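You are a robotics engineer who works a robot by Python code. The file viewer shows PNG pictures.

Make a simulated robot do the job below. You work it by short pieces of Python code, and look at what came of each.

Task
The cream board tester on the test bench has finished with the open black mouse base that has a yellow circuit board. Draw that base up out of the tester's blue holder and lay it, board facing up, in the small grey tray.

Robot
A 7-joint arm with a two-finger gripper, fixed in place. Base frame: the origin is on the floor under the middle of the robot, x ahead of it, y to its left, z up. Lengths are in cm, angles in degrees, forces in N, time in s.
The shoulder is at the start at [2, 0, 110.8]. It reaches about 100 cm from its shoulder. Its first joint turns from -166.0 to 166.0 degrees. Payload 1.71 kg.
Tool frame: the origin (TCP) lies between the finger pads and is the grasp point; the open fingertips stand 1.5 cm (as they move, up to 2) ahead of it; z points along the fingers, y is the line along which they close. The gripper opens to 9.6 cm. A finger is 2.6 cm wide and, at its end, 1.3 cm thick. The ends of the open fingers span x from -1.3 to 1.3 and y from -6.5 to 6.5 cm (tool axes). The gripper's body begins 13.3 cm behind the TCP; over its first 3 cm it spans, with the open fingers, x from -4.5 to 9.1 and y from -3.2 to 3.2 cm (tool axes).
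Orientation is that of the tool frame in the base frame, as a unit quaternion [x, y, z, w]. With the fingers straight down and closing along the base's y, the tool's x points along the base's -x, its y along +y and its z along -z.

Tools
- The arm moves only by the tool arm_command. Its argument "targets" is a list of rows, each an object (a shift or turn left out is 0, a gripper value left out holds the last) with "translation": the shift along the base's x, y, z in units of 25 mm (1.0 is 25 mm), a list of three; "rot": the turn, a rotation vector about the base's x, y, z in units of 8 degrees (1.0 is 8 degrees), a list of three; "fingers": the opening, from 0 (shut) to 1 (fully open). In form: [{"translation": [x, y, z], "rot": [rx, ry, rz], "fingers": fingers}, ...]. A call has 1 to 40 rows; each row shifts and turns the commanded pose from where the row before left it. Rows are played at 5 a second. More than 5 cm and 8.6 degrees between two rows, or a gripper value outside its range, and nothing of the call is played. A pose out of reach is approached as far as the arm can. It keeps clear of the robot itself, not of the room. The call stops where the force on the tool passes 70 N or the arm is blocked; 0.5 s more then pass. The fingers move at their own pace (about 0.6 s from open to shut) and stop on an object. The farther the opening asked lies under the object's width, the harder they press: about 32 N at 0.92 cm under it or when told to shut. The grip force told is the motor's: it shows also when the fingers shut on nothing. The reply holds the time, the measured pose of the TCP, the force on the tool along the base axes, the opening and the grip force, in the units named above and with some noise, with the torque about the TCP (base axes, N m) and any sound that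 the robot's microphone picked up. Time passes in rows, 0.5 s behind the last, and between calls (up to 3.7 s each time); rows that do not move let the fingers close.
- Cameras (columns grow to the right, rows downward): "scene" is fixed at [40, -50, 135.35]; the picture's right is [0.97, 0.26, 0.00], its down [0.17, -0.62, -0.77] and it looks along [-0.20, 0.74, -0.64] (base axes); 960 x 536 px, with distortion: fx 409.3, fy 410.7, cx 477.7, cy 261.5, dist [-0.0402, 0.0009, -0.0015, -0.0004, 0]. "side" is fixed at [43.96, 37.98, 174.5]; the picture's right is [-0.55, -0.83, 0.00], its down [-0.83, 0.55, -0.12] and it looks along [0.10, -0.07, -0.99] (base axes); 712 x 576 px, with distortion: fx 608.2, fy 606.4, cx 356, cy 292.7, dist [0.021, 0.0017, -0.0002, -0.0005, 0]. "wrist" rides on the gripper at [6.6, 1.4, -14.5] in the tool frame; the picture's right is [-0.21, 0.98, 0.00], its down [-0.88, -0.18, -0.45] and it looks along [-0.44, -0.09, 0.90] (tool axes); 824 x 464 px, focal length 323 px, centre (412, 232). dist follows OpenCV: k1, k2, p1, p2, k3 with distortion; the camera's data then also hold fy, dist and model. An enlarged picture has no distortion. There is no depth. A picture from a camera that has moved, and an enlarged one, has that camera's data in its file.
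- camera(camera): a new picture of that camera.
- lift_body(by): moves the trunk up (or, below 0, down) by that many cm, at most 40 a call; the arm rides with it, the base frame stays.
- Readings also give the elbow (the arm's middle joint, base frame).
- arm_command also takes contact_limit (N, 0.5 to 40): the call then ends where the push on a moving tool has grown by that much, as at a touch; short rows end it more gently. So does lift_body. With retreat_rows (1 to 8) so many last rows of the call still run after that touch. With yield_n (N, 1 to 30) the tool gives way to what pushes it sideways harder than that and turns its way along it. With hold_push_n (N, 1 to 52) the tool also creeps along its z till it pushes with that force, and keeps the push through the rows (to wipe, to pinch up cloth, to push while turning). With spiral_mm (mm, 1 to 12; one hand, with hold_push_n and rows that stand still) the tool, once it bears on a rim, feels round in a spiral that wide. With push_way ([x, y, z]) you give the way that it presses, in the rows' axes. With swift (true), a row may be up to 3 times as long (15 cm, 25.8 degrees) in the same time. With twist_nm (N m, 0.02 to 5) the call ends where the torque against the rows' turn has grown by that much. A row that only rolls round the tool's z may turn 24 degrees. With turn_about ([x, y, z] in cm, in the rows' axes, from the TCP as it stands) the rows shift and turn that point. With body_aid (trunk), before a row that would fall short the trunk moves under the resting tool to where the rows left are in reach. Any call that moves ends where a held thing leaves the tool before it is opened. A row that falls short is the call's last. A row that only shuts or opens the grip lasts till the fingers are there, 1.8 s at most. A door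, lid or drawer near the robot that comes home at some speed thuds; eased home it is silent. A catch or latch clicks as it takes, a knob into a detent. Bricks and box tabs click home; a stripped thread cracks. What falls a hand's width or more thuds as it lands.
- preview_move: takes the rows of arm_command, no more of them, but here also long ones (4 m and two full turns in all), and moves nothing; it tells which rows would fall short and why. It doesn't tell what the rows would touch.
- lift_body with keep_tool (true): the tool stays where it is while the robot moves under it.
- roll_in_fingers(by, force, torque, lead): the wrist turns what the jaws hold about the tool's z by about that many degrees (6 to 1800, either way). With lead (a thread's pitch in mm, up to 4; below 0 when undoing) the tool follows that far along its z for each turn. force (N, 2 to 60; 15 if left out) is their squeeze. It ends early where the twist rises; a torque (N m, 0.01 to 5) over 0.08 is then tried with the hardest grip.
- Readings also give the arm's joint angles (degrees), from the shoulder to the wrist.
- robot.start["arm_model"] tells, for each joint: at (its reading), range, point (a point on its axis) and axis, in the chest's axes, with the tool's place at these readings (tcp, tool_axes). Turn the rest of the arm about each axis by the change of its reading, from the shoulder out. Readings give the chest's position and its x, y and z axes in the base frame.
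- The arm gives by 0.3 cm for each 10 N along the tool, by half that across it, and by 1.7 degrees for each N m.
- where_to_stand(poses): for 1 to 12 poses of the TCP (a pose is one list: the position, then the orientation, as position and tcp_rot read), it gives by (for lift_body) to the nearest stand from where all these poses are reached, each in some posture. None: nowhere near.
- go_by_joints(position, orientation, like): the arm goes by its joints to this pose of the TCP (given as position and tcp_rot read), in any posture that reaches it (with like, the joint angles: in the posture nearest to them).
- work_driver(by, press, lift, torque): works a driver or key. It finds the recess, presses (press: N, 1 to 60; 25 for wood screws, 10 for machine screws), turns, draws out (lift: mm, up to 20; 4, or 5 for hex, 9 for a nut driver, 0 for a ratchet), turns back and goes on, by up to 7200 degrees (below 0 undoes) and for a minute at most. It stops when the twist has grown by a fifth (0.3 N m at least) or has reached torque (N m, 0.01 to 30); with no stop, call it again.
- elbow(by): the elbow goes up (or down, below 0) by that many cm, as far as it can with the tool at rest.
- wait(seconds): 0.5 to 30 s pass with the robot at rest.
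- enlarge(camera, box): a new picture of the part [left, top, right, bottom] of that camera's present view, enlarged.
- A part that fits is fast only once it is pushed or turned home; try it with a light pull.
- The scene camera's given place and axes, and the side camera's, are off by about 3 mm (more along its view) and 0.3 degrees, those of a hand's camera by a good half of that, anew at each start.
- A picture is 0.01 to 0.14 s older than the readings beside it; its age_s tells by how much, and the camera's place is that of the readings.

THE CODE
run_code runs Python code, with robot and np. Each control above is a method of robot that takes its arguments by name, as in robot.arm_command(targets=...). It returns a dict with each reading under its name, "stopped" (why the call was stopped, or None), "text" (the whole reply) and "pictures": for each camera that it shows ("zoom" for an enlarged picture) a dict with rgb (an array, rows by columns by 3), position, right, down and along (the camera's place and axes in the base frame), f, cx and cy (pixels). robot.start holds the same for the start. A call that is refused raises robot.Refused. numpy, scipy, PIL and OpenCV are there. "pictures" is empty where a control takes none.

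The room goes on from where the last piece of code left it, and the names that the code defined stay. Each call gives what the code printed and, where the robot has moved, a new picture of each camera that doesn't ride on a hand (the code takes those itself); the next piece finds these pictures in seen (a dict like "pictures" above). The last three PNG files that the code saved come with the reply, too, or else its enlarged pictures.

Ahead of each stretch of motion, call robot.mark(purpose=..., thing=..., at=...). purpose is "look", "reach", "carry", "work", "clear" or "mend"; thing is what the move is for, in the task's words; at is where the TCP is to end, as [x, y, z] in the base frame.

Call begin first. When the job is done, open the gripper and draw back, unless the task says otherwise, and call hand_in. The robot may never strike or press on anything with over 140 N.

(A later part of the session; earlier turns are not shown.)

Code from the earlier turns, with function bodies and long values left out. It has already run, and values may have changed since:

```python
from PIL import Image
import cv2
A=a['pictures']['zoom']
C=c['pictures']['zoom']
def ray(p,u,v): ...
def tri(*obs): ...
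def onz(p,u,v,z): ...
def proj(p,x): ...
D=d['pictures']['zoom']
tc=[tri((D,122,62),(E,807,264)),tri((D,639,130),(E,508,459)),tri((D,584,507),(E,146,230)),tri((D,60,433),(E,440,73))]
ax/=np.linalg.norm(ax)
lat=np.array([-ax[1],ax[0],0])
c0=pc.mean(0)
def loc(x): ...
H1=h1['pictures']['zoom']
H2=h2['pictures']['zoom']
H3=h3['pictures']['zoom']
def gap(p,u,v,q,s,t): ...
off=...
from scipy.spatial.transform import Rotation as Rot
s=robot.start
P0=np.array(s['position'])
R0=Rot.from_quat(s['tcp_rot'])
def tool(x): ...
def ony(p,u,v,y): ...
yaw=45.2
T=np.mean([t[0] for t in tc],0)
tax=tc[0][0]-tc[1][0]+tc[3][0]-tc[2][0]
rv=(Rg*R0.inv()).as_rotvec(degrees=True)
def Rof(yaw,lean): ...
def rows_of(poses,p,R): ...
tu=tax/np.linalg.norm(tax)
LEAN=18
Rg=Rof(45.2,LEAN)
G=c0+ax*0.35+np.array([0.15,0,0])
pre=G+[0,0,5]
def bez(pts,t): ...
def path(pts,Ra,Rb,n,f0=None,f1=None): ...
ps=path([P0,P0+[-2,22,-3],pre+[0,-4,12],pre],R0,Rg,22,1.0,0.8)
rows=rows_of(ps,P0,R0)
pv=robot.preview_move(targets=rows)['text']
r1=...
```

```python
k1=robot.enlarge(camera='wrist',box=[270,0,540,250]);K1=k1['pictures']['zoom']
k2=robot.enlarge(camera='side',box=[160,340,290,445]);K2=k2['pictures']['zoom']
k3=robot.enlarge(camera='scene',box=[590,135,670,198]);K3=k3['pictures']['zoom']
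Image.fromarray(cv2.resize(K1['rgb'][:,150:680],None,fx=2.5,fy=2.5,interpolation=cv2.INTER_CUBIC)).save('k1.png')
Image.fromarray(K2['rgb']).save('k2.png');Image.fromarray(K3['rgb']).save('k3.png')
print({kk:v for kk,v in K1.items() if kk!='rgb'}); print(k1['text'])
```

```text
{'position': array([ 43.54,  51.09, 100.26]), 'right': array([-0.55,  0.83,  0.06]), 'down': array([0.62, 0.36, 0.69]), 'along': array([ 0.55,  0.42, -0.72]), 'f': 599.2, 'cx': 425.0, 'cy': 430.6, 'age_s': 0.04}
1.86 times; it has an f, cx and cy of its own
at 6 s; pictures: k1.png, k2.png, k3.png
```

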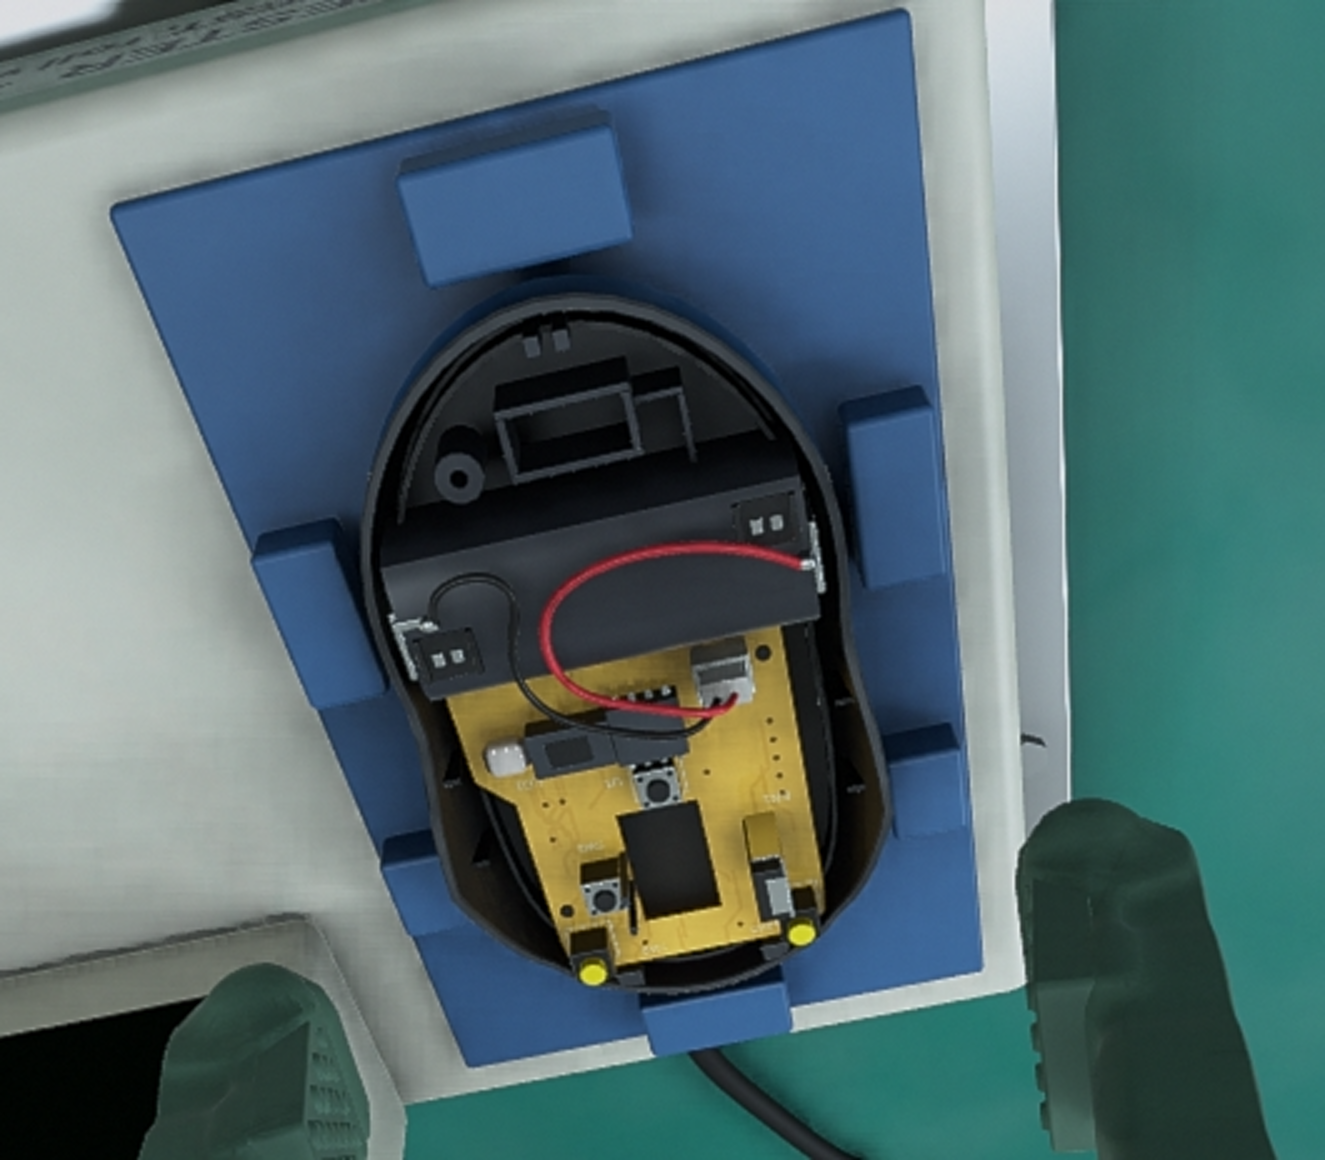

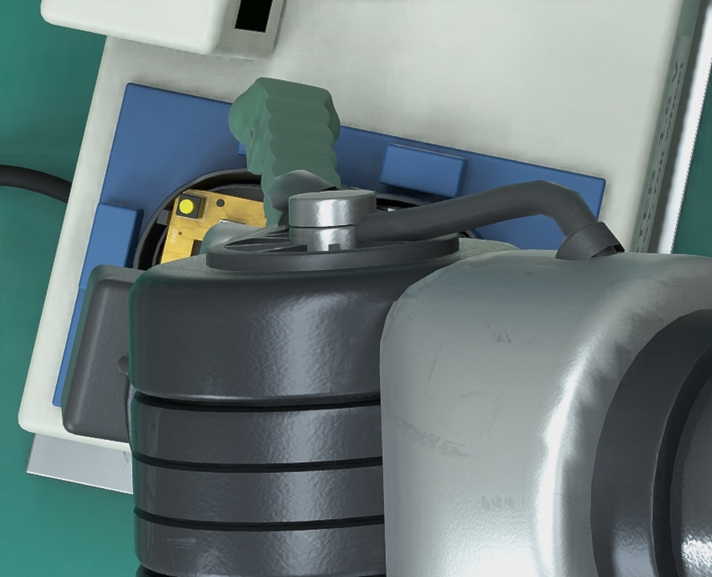

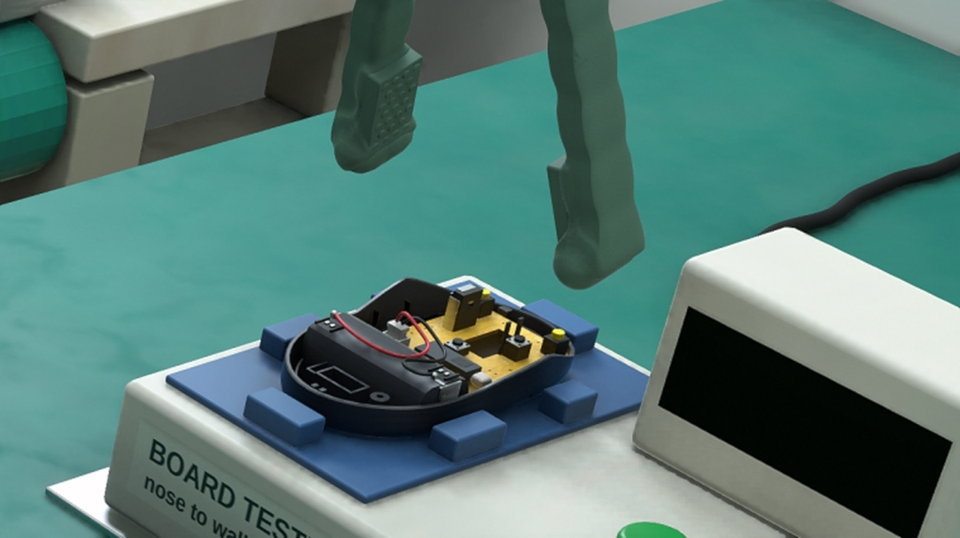

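```python
from scipy.optimize import least_squares
def k(u,v): return ((u+.5)/2.5-.5+150,(v+.5)/2.5-.5)
M=[(onz(A,128,84,81.2),k(469,1066)),(onz(A,605,180,81.2),k(110,211)),(onz(A,537,502,81.2),k(910,12)),(onz(A,53,405,81.2),k(982,969)),
(onz(A,187,206,82.72),k(593,972)),(onz(A,160,323,82.72),k(802,933)),(onz(A,457,267,82.37),k(459,479)),(onz(A,274,284,82.39),k(657,791)),(onz(A,228,232,82.61),k(604,900)),
(onz(A,567,297,82.0),k(398,178)),(onz(A,549,383,82.0),k(614,125)),(onz(A,389,144,82.0),k(315,708)),(onz(A,319,454,82.0),k(946,572)),(onz(A,293,124,82),k(383,868)),(onz(A,221,435,82),k(960,750))]
def res(x):
    Rr=Rot.from_euler('z',x[3],degrees=True)
    return np.concatenate([proj(K1,Rr.apply(X-c0)+c0+x[:3])-np.array(uv) for X,uv in M])
o=least_squares(res,np.zeros(4));print(o.x,np.abs(o.fun).max(),o.fun.std(),'u,lat',o.x[:3]@ax,o.x[:3]@lat)
for X,uv in M[:6]:
    pa=proj(A,X);t=tri((A,*pa),(K1,*uv));print(t,X)
K3o=dict(K3);K3o['position']=K3['position']+off
print('TCP in side-frame local',loc(np.array(r1['position'])))
for n,obs in dict(nose_outer=((K2,260,78),(K3o,645,245)),tail_outer=((K2,329,90),(K3o,598,279))).items():
    t=tri(*obs);print(n,loc(t[0]),t[1])
P1=np.array(r1['position']);R1=Rot.from_quat(r1['tcp_rot'])
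for q in [(-0.95,-5.4,1.4),(0.95,-5.4,1.4)]: print(loc(P1+R1.apply(q)))
print('bulb edges',loc(onz(K2,229,119,88.1)),loc(onz(K2,340,125,87.3)))
# overlay finger profile in the scene zoom
im=cv2.resize(K3['rgb'][:330,290:690].copy(),None,fx=3,fy=3,interpolation=cv2.INTER_CUBIC)
Image.fromarray(im).save('k4.png')
```

```text
[ 0.13 -0.17 -0.03 -0.26] 1.5114265018215747 0.7656567280257115 u,lat -0.02408062557791893 -0.21180909492893493
(array([59.74, 58.92, 81.31]), [0.13, 0.13]) [59.73 59.06 81.2 ]
(array([50.1 , 49.36, 81.78]), [0.03, 0.03]) [50.15 49.45 81.2 ]
(array([43.9 , 55.81, 80.57]), [0.08, 0.08]) [43.82 55.73 81.2 ]
(array([53.51, 65.33, 81.11]), [0.14, 0.14]) [53.4 65.4 81.2]
(array([55.81, 59.  , 82.78]), [0.12, 0.12]) [55.77 59.12 82.72]
(array([53.57, 61.29, 82.73]), [0.11, 0.11]) [53.5  61.39 82.72]
TCP in side-frame local [ 0.27 -0.   88.57]
nose_outer [ 1.57 -5.57 88.05] [0.01, 0.01]
tail_outer [-0.12 -5.55 87.35] [0.03, 0.03]
[ 1.6  -5.4  87.54]
[-0.2  -5.4  86.95]
bulb edges [ 2.1  -4.38 88.1 ] [-0.56 -4.75 87.3 ]
at 6 s; pictures: k4.png
```

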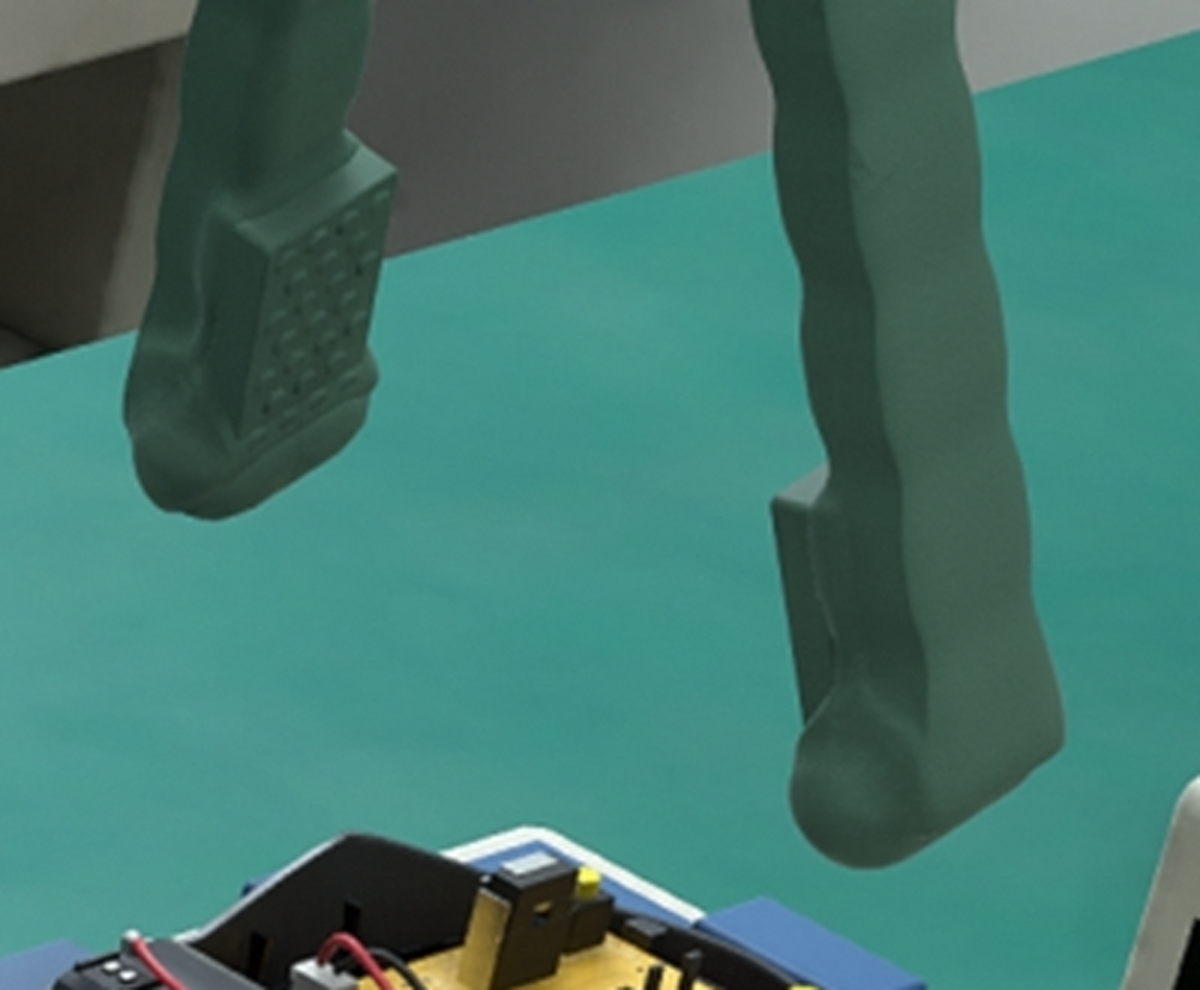

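```python
def onplane(p,u,v,n,x0):
    o,d=ray(p,u,v);return o+d*((x0-o)@n)/(d@n)
for uv in [(660,276),(172,366),(659,118),(138,220)]:
    print(tool(onplane(H3,*uv,R0.apply([1,0,0]),P0+R0.apply([0.87,0,0]))))
def k3p(u,v): return ((u+.5)/3-.5+290,(v+.5)/3-.5)
for n,uv,l in [('near low',(865,868),-4.8),('near low',(865,868),-5.0),('far low',(212,519),4.8),('far low',(212,519),5.0),('pad tl',(271,251),3.6),('pad tr',(397,175),3.6),('pad bl',(241,437),4.0),('pad br',(364,355),4.0),('near pad tl',(772,499),-3.6)]:
    print(n,loc(onplane(K3o,*k3p(*uv),lat,c0+lat*l)))
```

```text
[ 0.87  3.33 -5.23]
[ 0.87 -2.91 -5.32]
[ 0.87  4.68 -0.05]
[ 0.87 -4.9  -0.11]
near low [ 0.06 -4.8  86.64]
near low [-0.21 -5.   86.8 ]
far low [ 0.58  4.8  86.44]
far low [ 0.82  5.   86.3 ]
pad tl [-0.9   3.6  90.26]
pad tr [ 0.76  3.6  90.74]
pad bl [-0.22  4.   87.88]
pad br [ 1.41  4.   88.44]
near pad tl [-1.34 -3.6  90.49]
at 6 s; pictures: none, as the robot has not moved
```

```python
G=c0+ax*0.2+lat*(-0.03);G[2]=83.3
ps=path([P1,np.r_[G[:2],86.5],G],R1,Rg,10)
robot.mark(purpose='reach',thing='open black mouse base',at=[float(v) for v in G])
r2=robot.arm_command(targets=rows_of(ps,P1,R1),contact_limit=4);print(r2['text']);print(G,loc(np.array(r2['position'])))
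k1=robot.enlarge(camera='wrist',box=[270,80,560,290]);K1=k1['pictures']['zoom']
k2=robot.enlarge(camera='side',box=[160,340,290,445]);K2=k2['pictures']['zoom']
k3=robot.enlarge(camera='scene',box=[595,150,660,198]);K3=k3['pictures']['zoom']
```

```text
time_s: 8.5
position: [51.95, 57.57, 83.2]
tcp_rot: [-0.379, 0.912, 0.06, 0.145]
contact_force: [0.0, -0.5, 0.6]
moment: [0.0, 0.0, -0.02]
grip_width: 7.71
grip_force: 0.2
joint angles: [-47.2, 63.5, 7.3, 63.2, -14.9, 35.9, 15.0]
elbow: [27.34, 27.97, 125.22]
joints allow a turn about the tool's z of: [190.0, -210.0]
trunk travel left (down, up): [-18.7, 19.8]
chest position: [1.84, 0.04, 110.9]
chest axes: [[0.9999, 0.0, -0.0167], [0.0, 1.0, 0.0], [0.0167, 0.0, 0.9999]]
[51.94 57.53 83.3 ] [ 0.24 -0.01 83.2 ]
at 9 s; pictures: scene, side, 039_zoom.png, 040_zoom.png, 041_zoom.png
```

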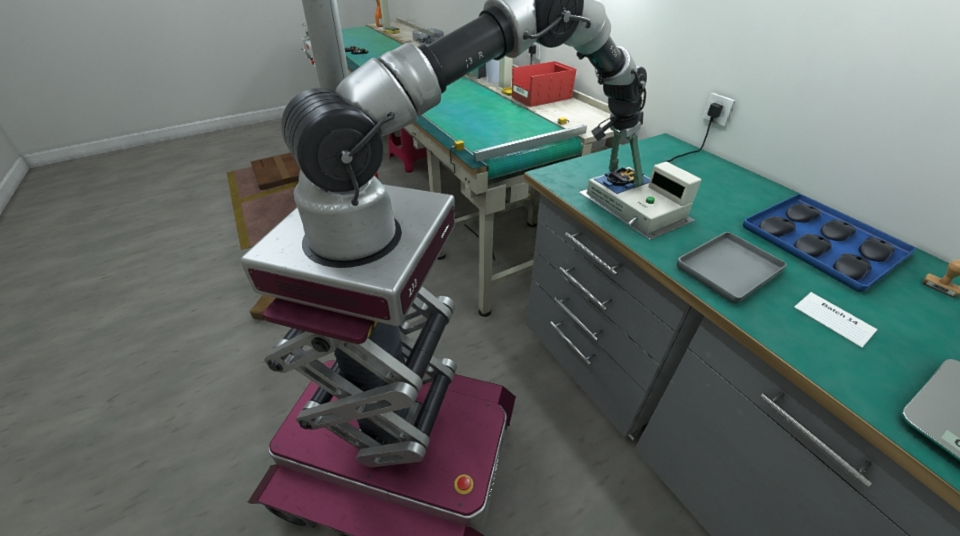

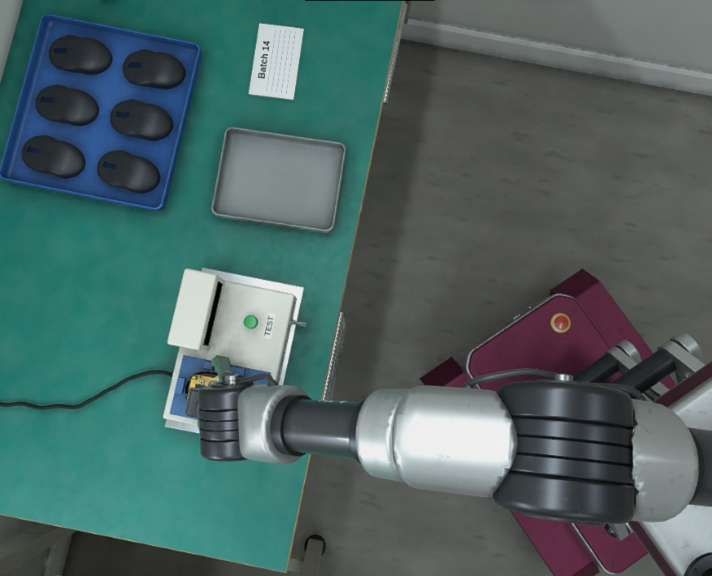

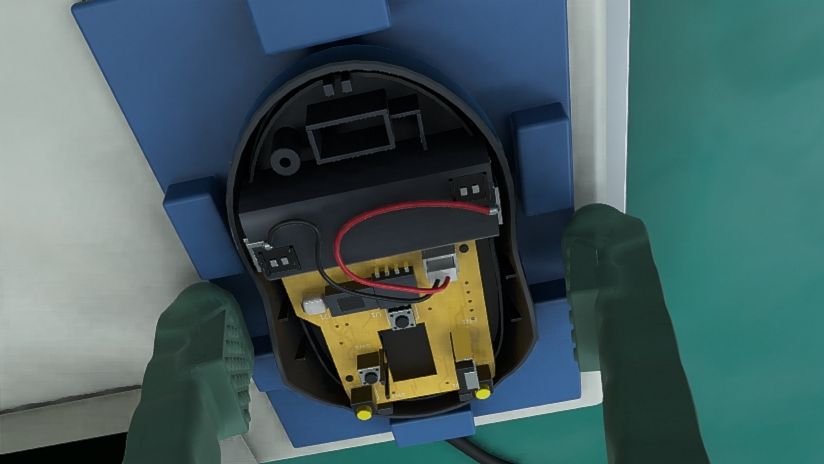

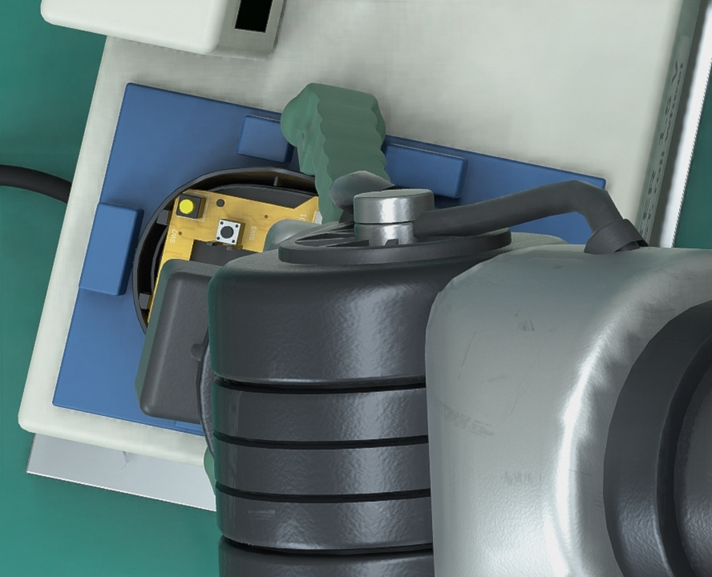

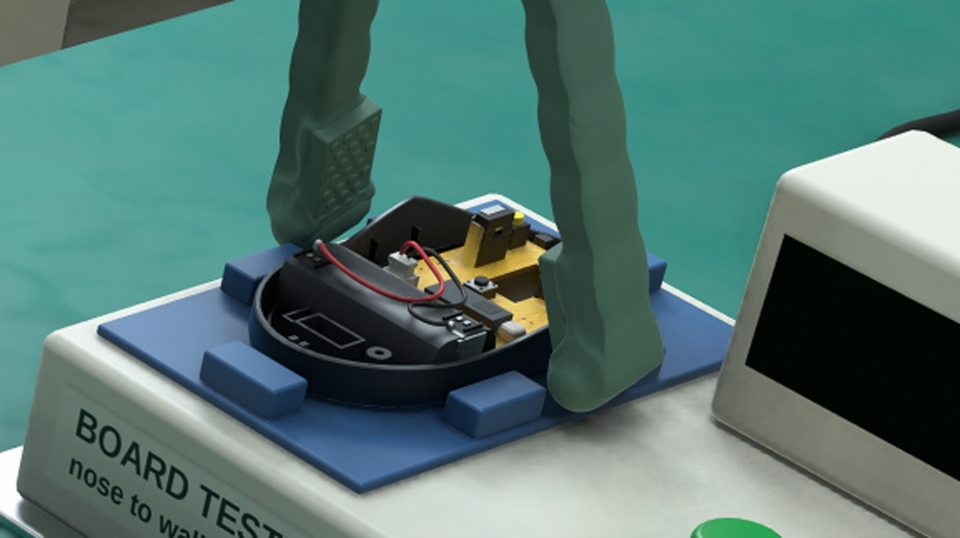

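```python
robot.mark(purpose='reach',thing='open black mouse base',at=[float(v) for v in G])
r3=robot.arm_command(targets=[dict(translation=[0,0,0.03],fingers=0.7),dict(fingers=0.6),dict(fingers=0.5),dict(),dict()]);print(r3['text']);print(loc(np.array(r3['position'])))
k1=robot.enlarge(camera='wrist',box=[270,80,560,290]);K1g=k1['pictures']['zoom']
k2=robot.enlarge(camera='side',box=[160,340,290,445]);K2=k2['pictures']['zoom']
k3=robot.enlarge(camera='scene',box=[595,150,660,198]);K3=k3['pictures']['zoom']
```

```text
time_s: 10.1
position: [51.94, 57.61, 83.4]
tcp_rot: [-0.379, 0.912, 0.059, 0.144]
contact_force: [-2.8, -2.7, 2.5]
mean force: [-2.54, -2.39, 2.39]
moment: [-0.01, -0.04, 0.0]
grip_width: 6.12
grip_force: 31.8
joint angles: [-47.2, 63.4, 7.4, 63.2, -14.8, 36.0, 14.9]
elbow: [27.06, 27.73, 125.38]
joints allow a turn about the tool's z of: [190.0, -210.0]
trunk travel left (down, up): [-18.7, 19.8]
chest position: [1.81, 0.02, 110.9]
chest axes: [[0.9999, 0.0, -0.0163], [0.0, 1.0, 0.0002], [0.0163, -0.0002, 0.9999]]
[ 0.26  0.03 83.4 ]
at 10 s; pictures: scene, side, 044_zoom.png, 045_zoom.png, 046_zoom.png
```

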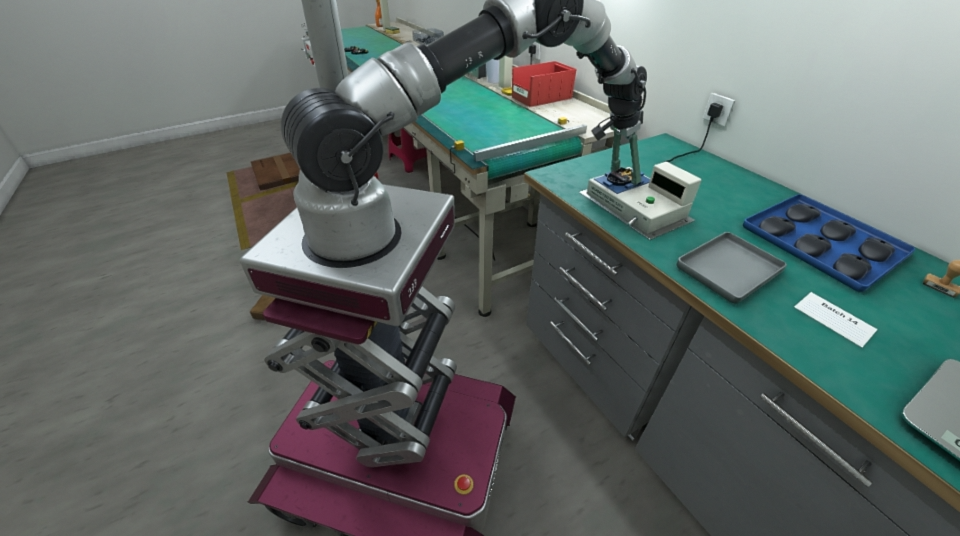

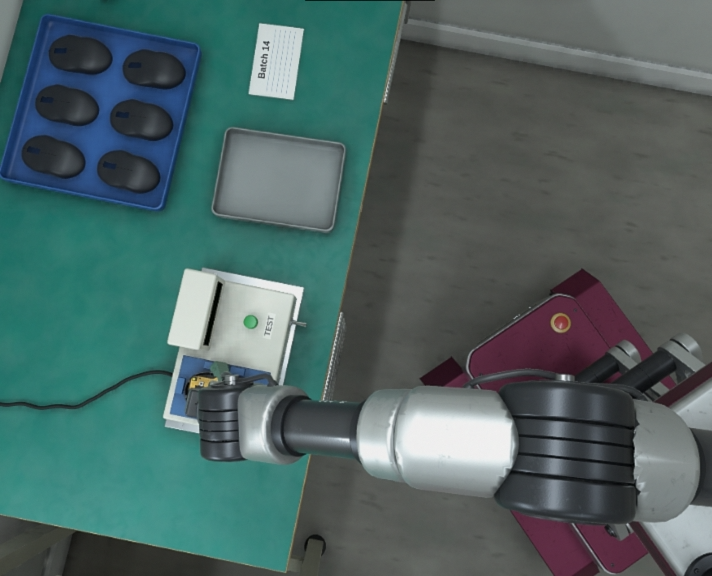

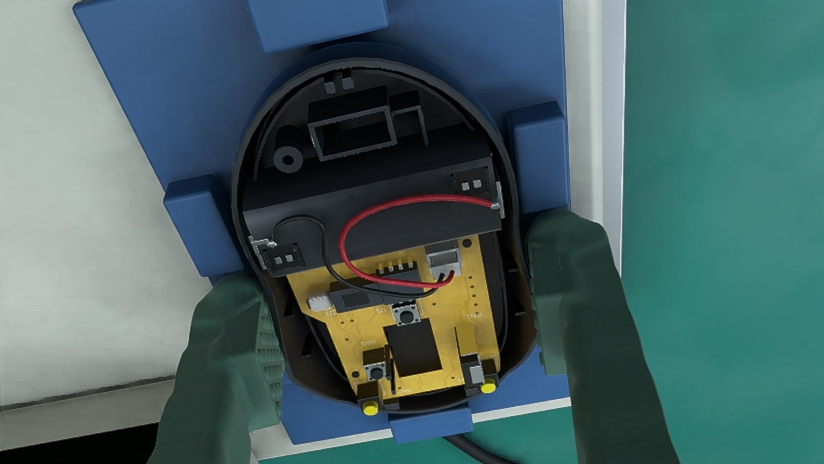

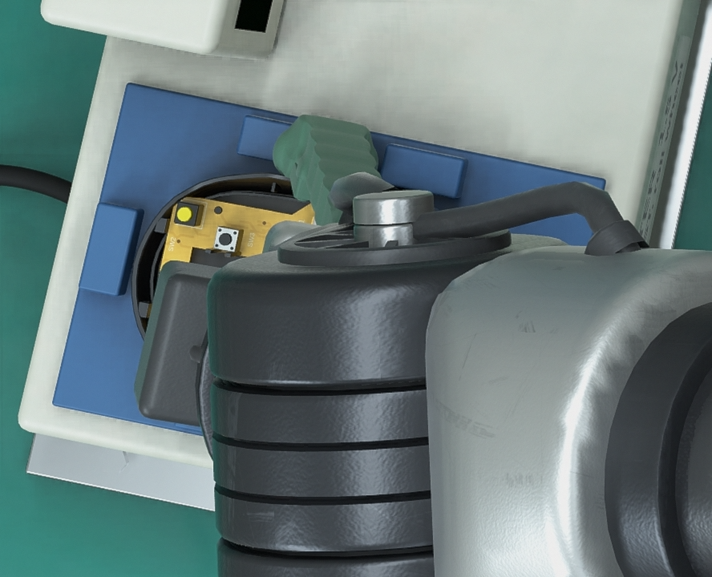

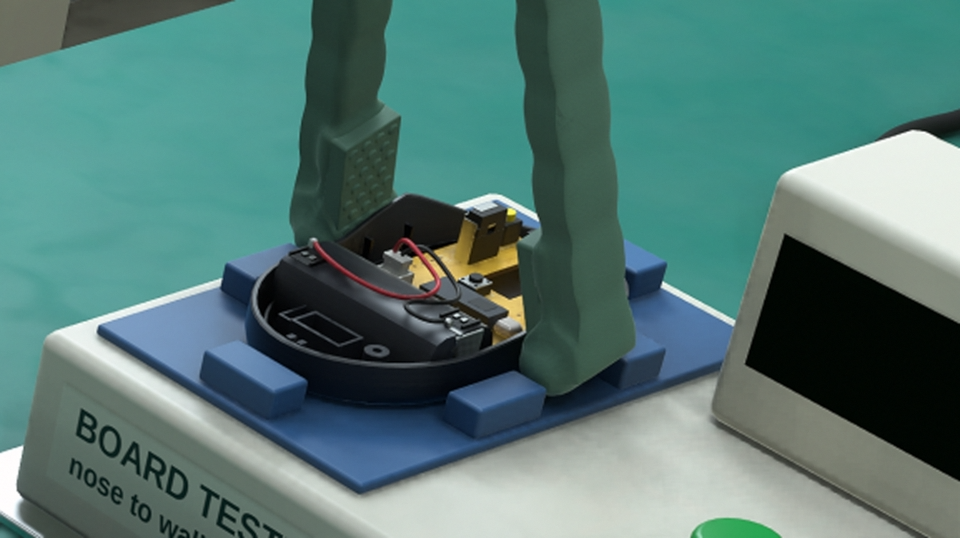

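```python
P3=np.array(r3['position'])
U=P3+[0,0,5]
robot.mark(purpose='work',thing='open black mouse base, up out of the blue holder',at=[float(v) for v in U])
dz=[0.15,0.25,0.35,0.45,0.5,0.5,0.5,0.5,0.5,0.5,0.5,0.3]
r4=robot.arm_command(targets=[dict(translation=[0,0,d/2.5]) for d in dz],contact_limit=25);print(r4['text']);print(loc(np.array(r4['position'])))
k1=robot.enlarge(camera='wrist',box=[270,80,560,290]);K1u=k1['pictures']['zoom']
k2=robot.enlarge(camera='side',box=[160,340,290,445]);K2=k2['pictures']['zoom']
k3=robot.enlarge(camera='scene',box=[595,140,660,198]);K3=k3['pictures']['zoom']
```

```text
time_s: 12.9
position: [51.88, 57.53, 88.45]
tcp_rot: [-0.379, 0.912, 0.06, 0.144]
contact_force: [1.2, 0.4, 0.3]
moment: [0.0, -0.01, 0.0]
grip_width: 6.12
grip_force: 31.0
joint angles: [-46.8, 59.0, 8.1, 63.4, -14.3, 40.0, 14.2]
elbow: [26.49, 27.13, 128.01]
joints allow a turn about the tool's z of: [190.0, -210.0]
trunk travel left (down, up): [-18.7, 19.8]
chest position: [1.83, 0.05, 110.9]
chest axes: [[0.9999, 0.0, -0.0166], [0.0, 1.0, -0.0001], [0.0166, 0.0001, 0.9999]]
[ 0.16  0.01 88.45]
at 13 s; pictures: scene, side, 049_zoom.png, 050_zoom.png, 051_zoom.png
```

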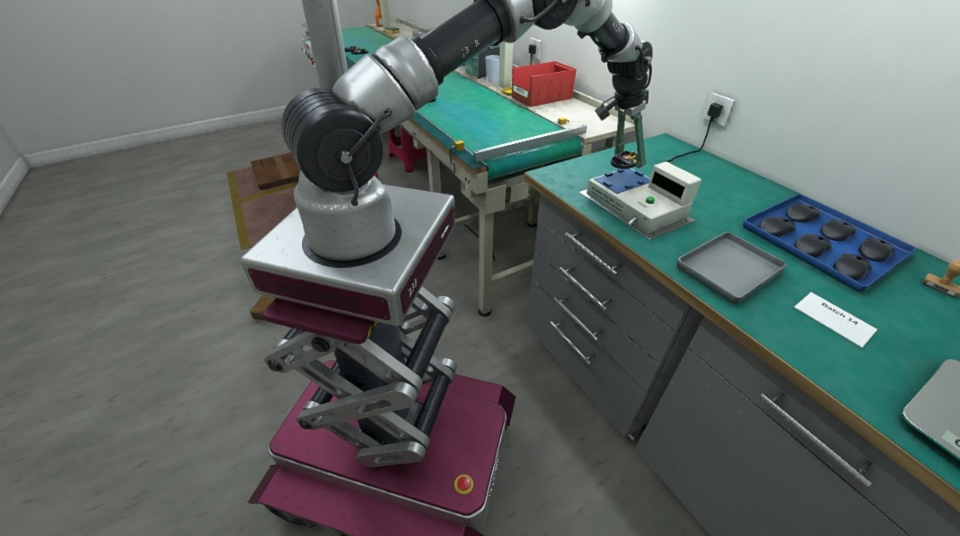

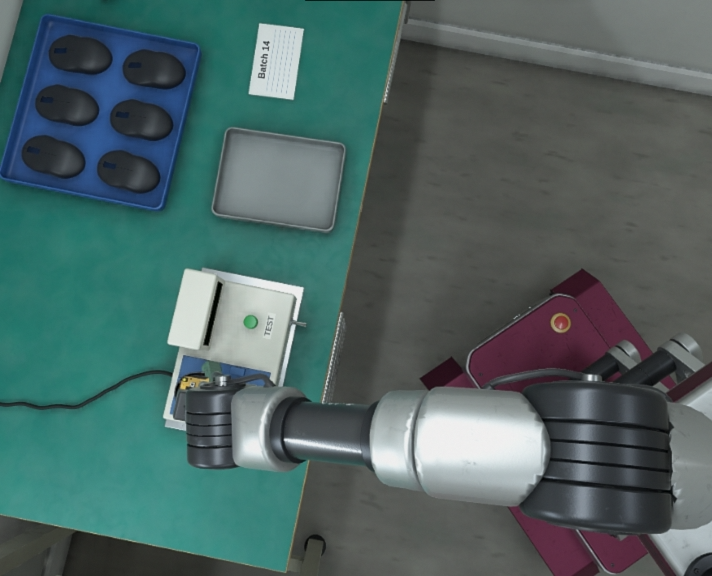

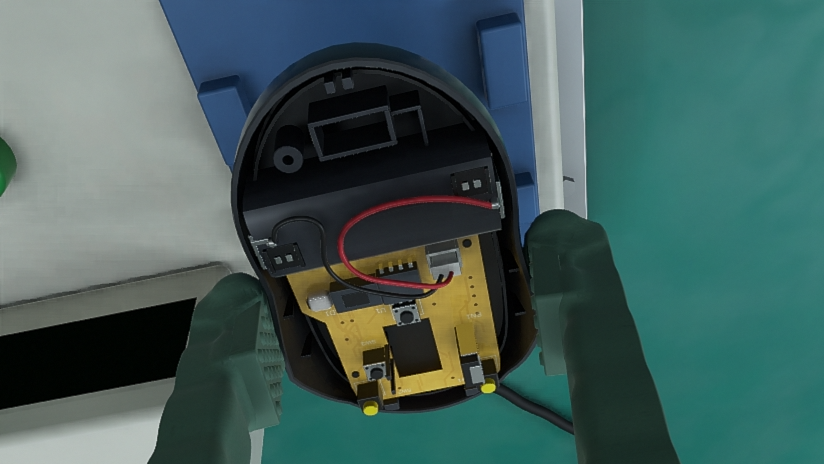

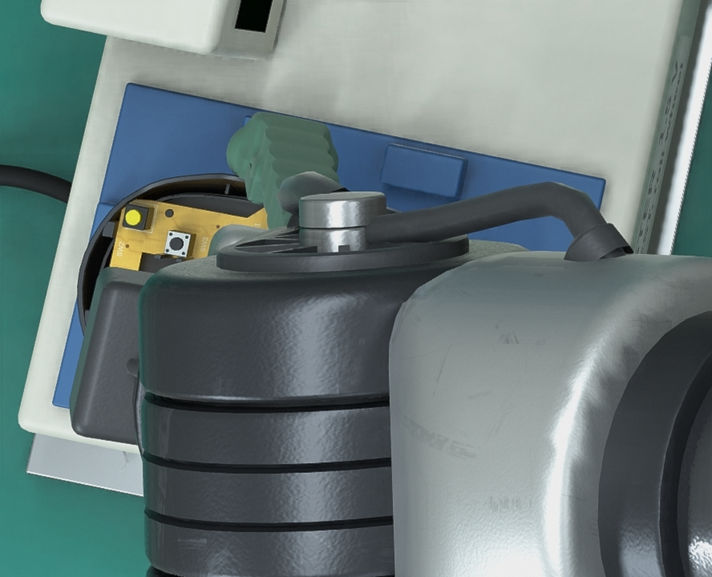

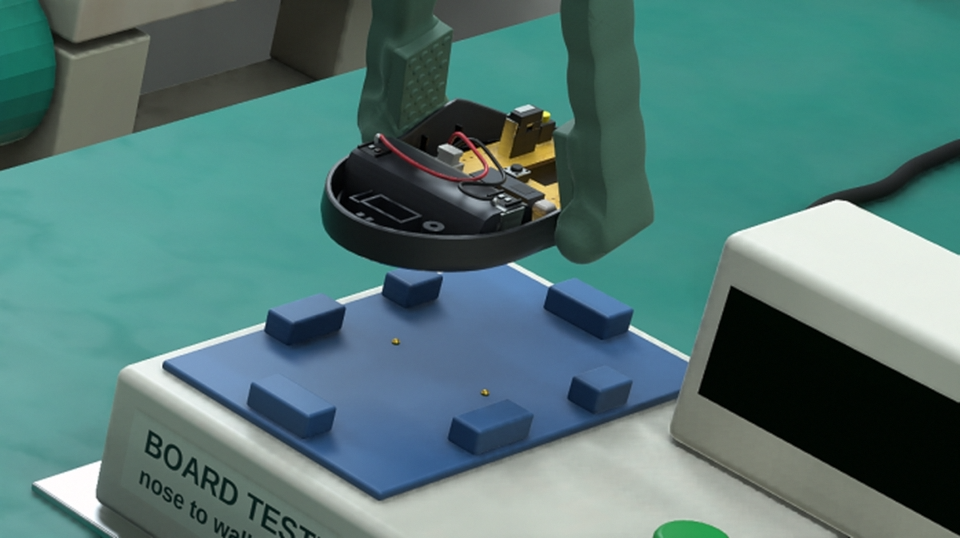

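```python
P4=np.array(r4['position']);R4=Rot.from_quat(r4['tcp_rot'])
Tc=np.mean([onz(D,*p,77.95) for p in [(122,62),(639,130),(584,507),(60,433)]],0);print(Tc)
Rt=Rof(47.5,LEAN)
Tp=Tc-tu*0.8;Tp[2]=80.5
ps=path([P4,P4+[0,0,8]-ax*4,Tp+[0,0,19]-ax*5+lat*3,Tp],Rg,Rt,22)
for p in ps: print(loc(p[0]),end=' ')
rows=rows_of(ps,P4,Rg);pv=robot.preview_move(targets=rows+[dict(translation=[0,0,-1])])['text'];print(pv)
# clearance of the held base's box from the display housing and the tester's top
def boxd(lo1,hi1,lo2,hi2): return np.linalg.norm(np.maximum(0,np.maximum(np.array(lo1)-hi2,np.array(lo2)-hi1)))
cl=[min(boxd(l+[-5.7,-3.2,-2.3],l+[5.1,3.2,0],[3.2,-17.5,81],[8.2,-6.2,87.4]),boxd(l+[-5.7,-4.7,-2.3],l+[5.1,4.7,0],[-10,-17.6,76],[8.2,5.6,82.1])) for l in [loc(p[0]) for p in ps]];print(np.round(cl,1))
if 'every row' in pv and min(cl)>2.5:
    robot.mark(purpose='carry',thing='open black mouse base, to the small grey tray',at=[float(Tp[0]),float(Tp[1]),78.4])
    r5=robot.arm_command(targets=rows);print(r5['text'])
    w=robot.camera(camera='wrist');W5=w['pictures']['wrist'];Image.fromarray(W5['rgb']).save('w5.png')
    e=robot.enlarge(camera='scene',box=[665,215,800,310]);Image.fromarray(e['pictures']['zoom']['rgb']).save('e5.png')
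```

```text
[76.16 31.66 77.95]
[ 0.04  0.   88.69] [-0.31 -0.14 89.38] [-0.84 -0.66 90.38] [-1.45 -1.74 91.48] [-2.06 -3.37 92.51] [-2.63 -5.45 93.37] [-3.14 -7.89 94.04] [ -3.59 -10.6   94.48] [ -3.95 -13.52  94.68] [ -4.23 -16.55  94.6 ] [ -4.41 -19.62  94.24] [ -4.48 -22.64  93.56] [ -4.44 -25.51  92.56] [ -4.28 -28.13  91.23] [ -4.01 -30.38  89.61] [ -3.65 -32.19  87.81] [ -3.24 -33.53  85.96] [ -2.82 -34.43  84.2 ] [ -2.44 -34.99  82.68] [ -2.14 -35.3   81.51] [ -1.95 -35.44  80.76] [ -1.88 -35.49  80.5 ] every row is in reach
[ 3.   2.9  2.4  2.2  2.8  3.7  4.5  5.1  5.4  5.4  5.2  5.   6.1  7.9
  9.6 10.5 11.3 12.1 12.7 13.  13.1 13.2]
at 13 s; pictures: scene, side
```

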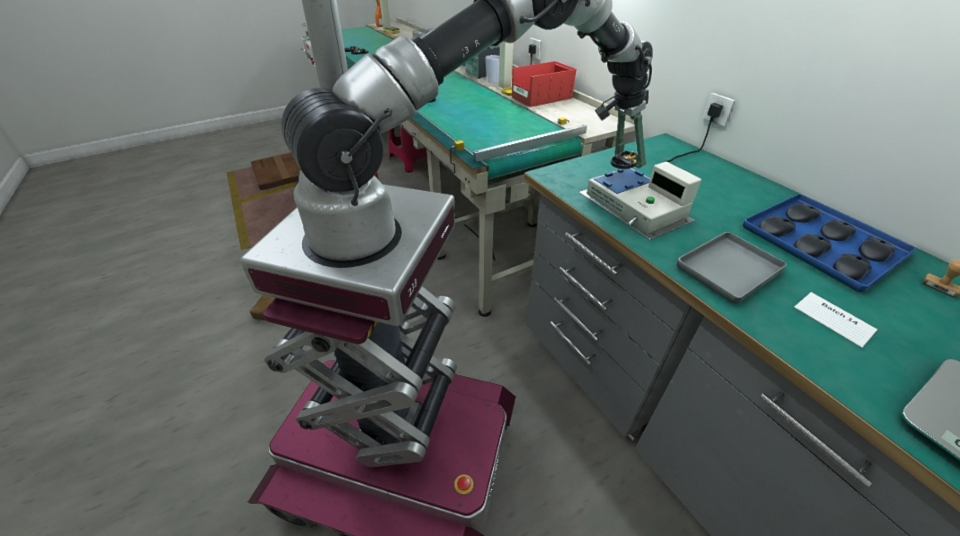

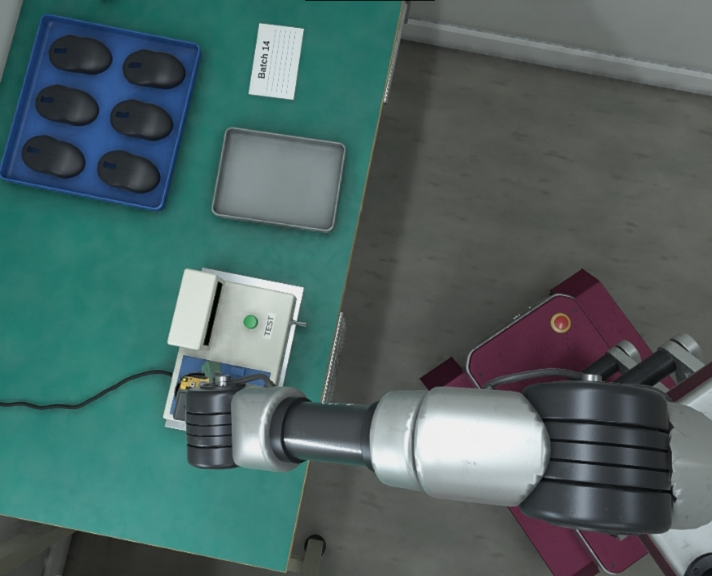

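```python
ps=path([P4,P4+[0,0,10]-ax*6,Tp+[0,0,17]-ax*4+lat*3,Tp],Rg,Rt,22)
rows=rows_of(ps,P4,Rg);pv=robot.preview_move(targets=rows+[dict(translation=[0,0,-1])])['text'];print(pv)
cl=[min(boxd(l+[-5.7,-3.2,-2.3],l+[5.1,3.2,0],[3.2,-17.5,81],[8.2,-6.2,87.4]),boxd(l+[-5.7,-4.7,-2.3],l+[5.1,4.7,0],[-10,-17.6,76],[8.2,5.6,82.1])) for l in [loc(p[0]) for p in ps]];print(np.round(cl,1))
if 'every row' in pv and min(cl)>2.4:
    robot.mark(purpose='carry',thing='open black mouse base, to the small grey tray',at=[float(v) for v in Tp])
    r5=robot.arm_command(targets=rows);print(r5['text'])
    w=robot.camera(camera='wrist');W5=w['pictures']['wrist'];Image.fromarray(W5['rgb']).save('w5.png')
    e=robot.enlarge(camera='scene',box=[665,215,800,310]);Image.fromarray(e['pictures']['zoom']['rgb']).save('e5.png')
```

```text
every row is in reach
[ 3.   2.9  2.6  2.5  3.1  4.2  5.   5.5  5.8  5.7  5.3  4.8  5.6  7.4
  9.1 10.1 11.1 12.  12.6 13.  13.1 13.2]
time_s: 17.8
position: [75.46, 31.11, 80.51]
tcp_rot: [-0.4, 0.903, 0.061, 0.141]
contact_force: [-0.3, -0.6, -0.2]
moment: [0.02, 0.01, 0.01]
grip_width: 5.9
grip_force: 31.4
joint angles: [-14.7, 74.0, 17.6, 45.5, -11.8, 45.2, -23.6]
elbow: [40.1, 11.44, 118.25]
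joints allow a turn about the tool's z of: [210.0, -160.0]
trunk travel left (down, up): [-18.7, 19.8]
chest position: [1.84, 0.05, 110.9]
chest axes: [[0.9999, 0.0, -0.0167], [0.0, 1.0, 0.0], [0.0167, 0.0, 0.9999]]
at 18 s; pictures: scene, side, w5.png, e5.png
```

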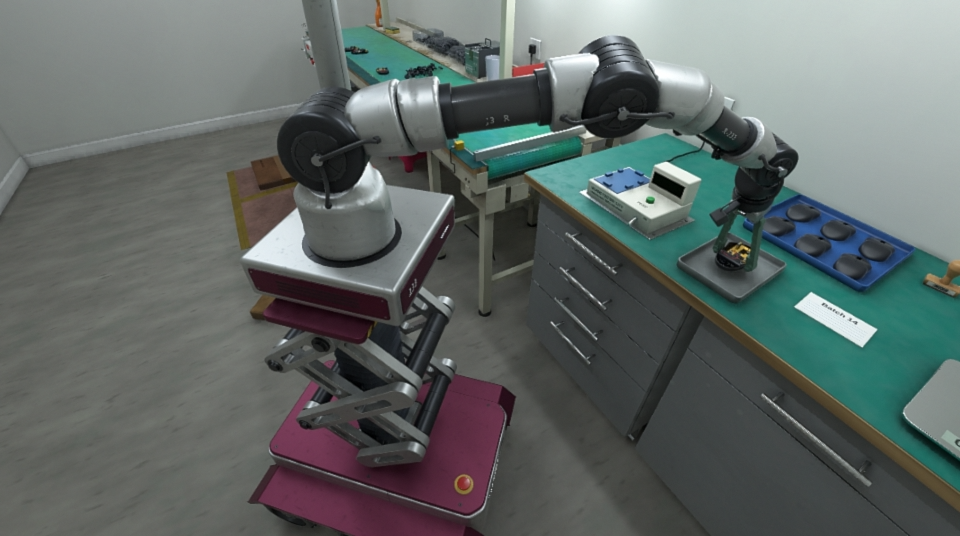

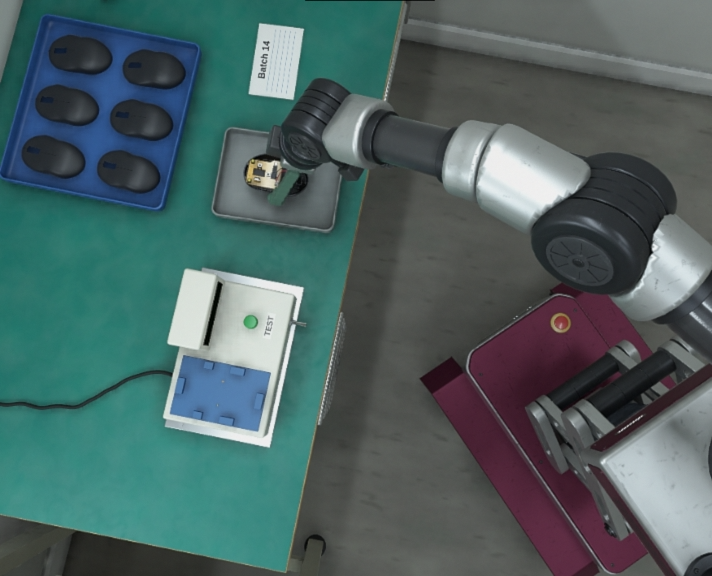

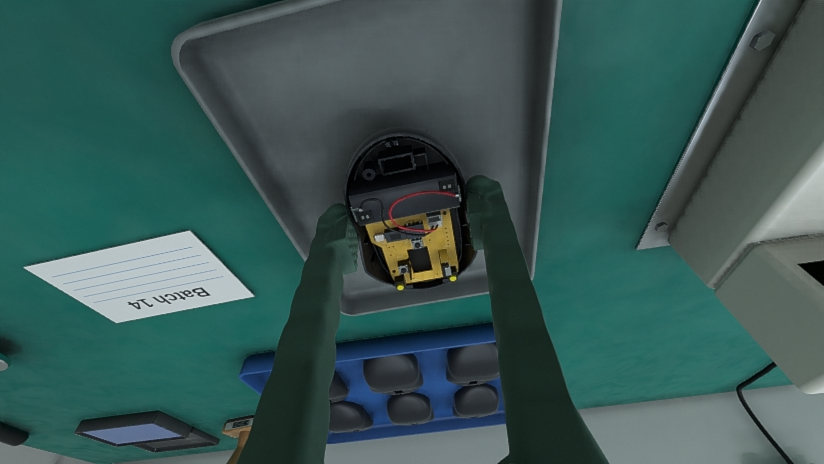

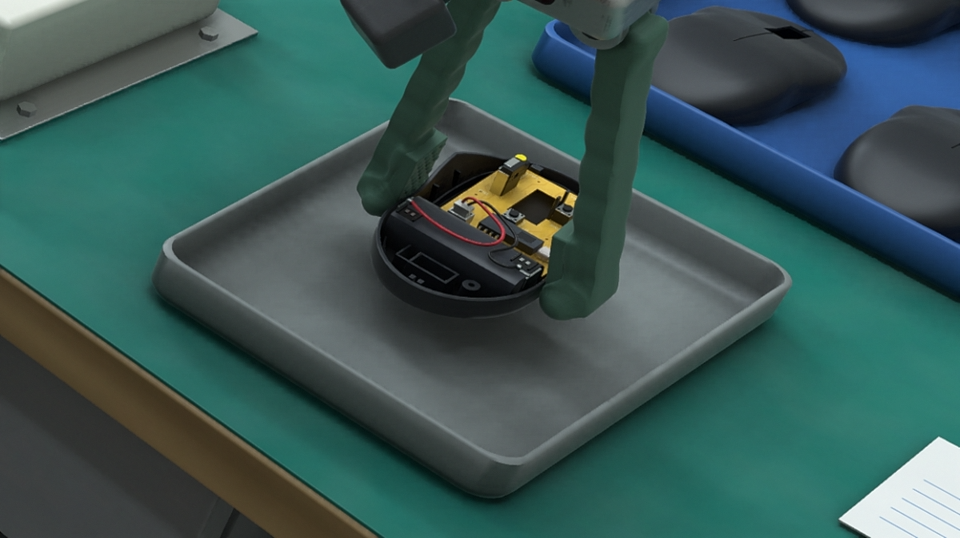

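```python
k1=robot.enlarge(camera='wrist',box=[270,100,560,310]);K5=k1['pictures']['zoom']
k2=robot.enlarge(camera='side',box=[220,130,330,220]);S5=k2['pictures']['zoom']
k3=robot.enlarge(camera='scene',box=[700,230,775,280]);E5=k3['pictures']['zoom']
```

```text
at 18 s; pictures: 060_zoom.png, 061_zoom.png, 062_zoom.png
```

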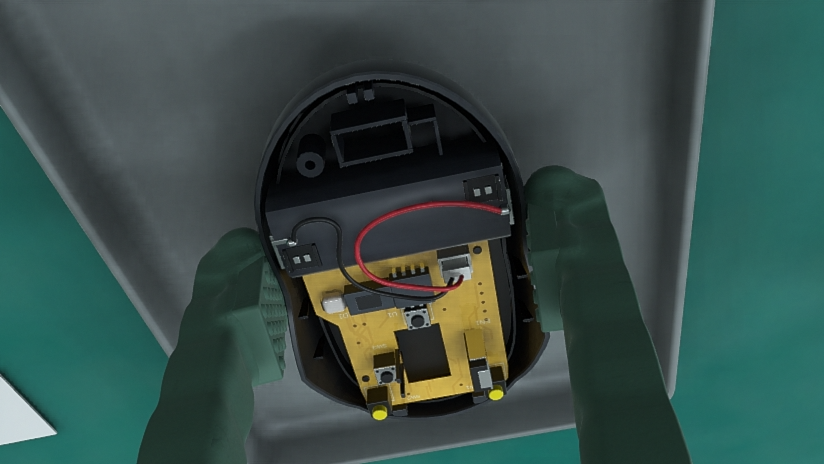

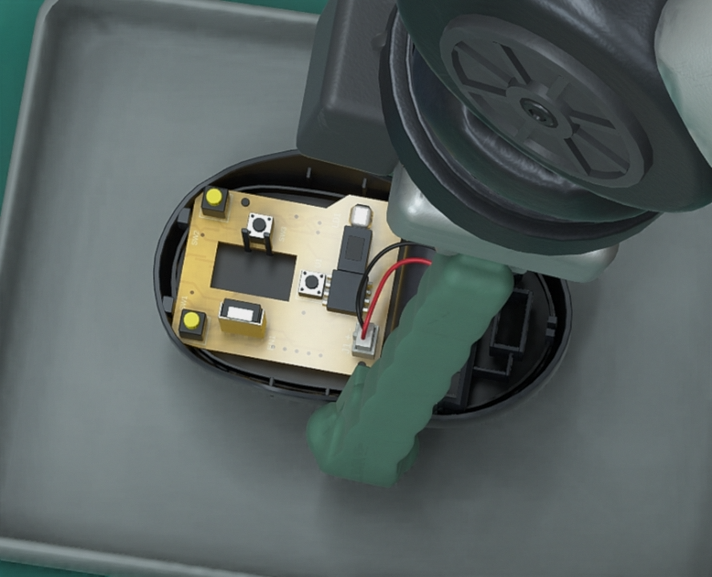

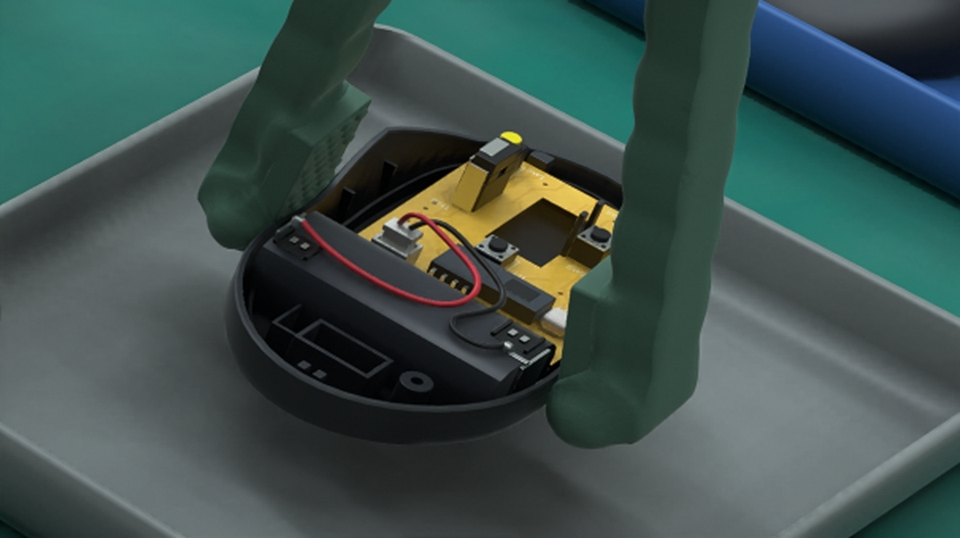

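```python
mp=dict(y1=onz(A,187,206,82.72),y2=onz(A,160,323,82.72),boss=onz(A,457,267,82.37),b1=onz(A,274,284,82.39),b2=onz(A,228,232,82.61),led=onz(A,323,219,82.25))
t=tri((A,362,401),(C,338,200));print(t);mp['red']=onz(A,362,401,t[0][2])
ml={n:loc(x)-[0,0,81.2] for n,x in mp.items()}
E5o=dict(E5);E5o['position']=E5['position']+off
ow=[(K5,'y1',379,413),(K5,'y2',496,394),(K5,'boss',310,165),(K5,'b1',417,320),(K5,'b2',387,377),(K5,'led',333,304),(K5,'red',505,211)]
os_=[(S5,'y1',214,196),(S5,'y2',191,320),(S5,'b1',312,283),(S5,'b2',260,224),(S5,'led',361,214),(E5o,'y2',511,137),(E5o,'b1',498,243),(E5o,'b2',600,234),(E5o,'boss',416,381),(E5o,'red',298,219)]
for obs in (ow,os_):
    def res(x):
        Rr=Rot.from_euler('ZYX',x[3:],degrees=True)
        return np.concatenate([proj(p,Rr.apply(ml[n])+x[:3])-[u,v] for p,n,u,v in obs])
    o=least_squares(res,[75.5,31,78.3,47,0,0]);print(o.x,o.fun.std())
```

```text
(array([49.02, 57.84, 83.09]), [0.34, 0.34])
[76.35 31.91 78.48 47.94 -6.48  0.65] 0.492849769951203
[76.35 31.97 78.48 47.65 -6.59  0.28] 0.7927376911060793
at 18 s; pictures: none, as the robot has not moved
```

```python
P5=np.array(r5['position']);R5=Rot.from_quat(r5['tcp_rot'])
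print(np.degrees(np.arccos(-R5.apply([0,0,1])[2])))
for dl in (6.5,5.5,4.5):
  for back in (1,1.5,2,2.5):
    Rl=Rof(47.5,LEAN-dl);Q=P5-tu*back+[0,0,-1.2]
    print(dl,back,robot.preview_move(targets=rows_of([(Q,Rl),(Q+[0,0,-1.3],Rl)],P5,Rt))['text'][:110])
```

```text
17.683448686702967
6.5 1 every row is in reach
6.5 1.5 every row is in reach
6.5 2 every row is in reach
6.5 2.5 every row is in reach
5.5 1 every row is in reach
5.5 1.5 every row is in reach
5.5 2 every row is in reach
5.5 2.5 every row is in reach
4.5 1 every row is in reach
4.5 1.5 every row is in reach
4.5 2 every row is in reach
4.5 2.5 every row is in reach
at 18 s; pictures: scene, side
```

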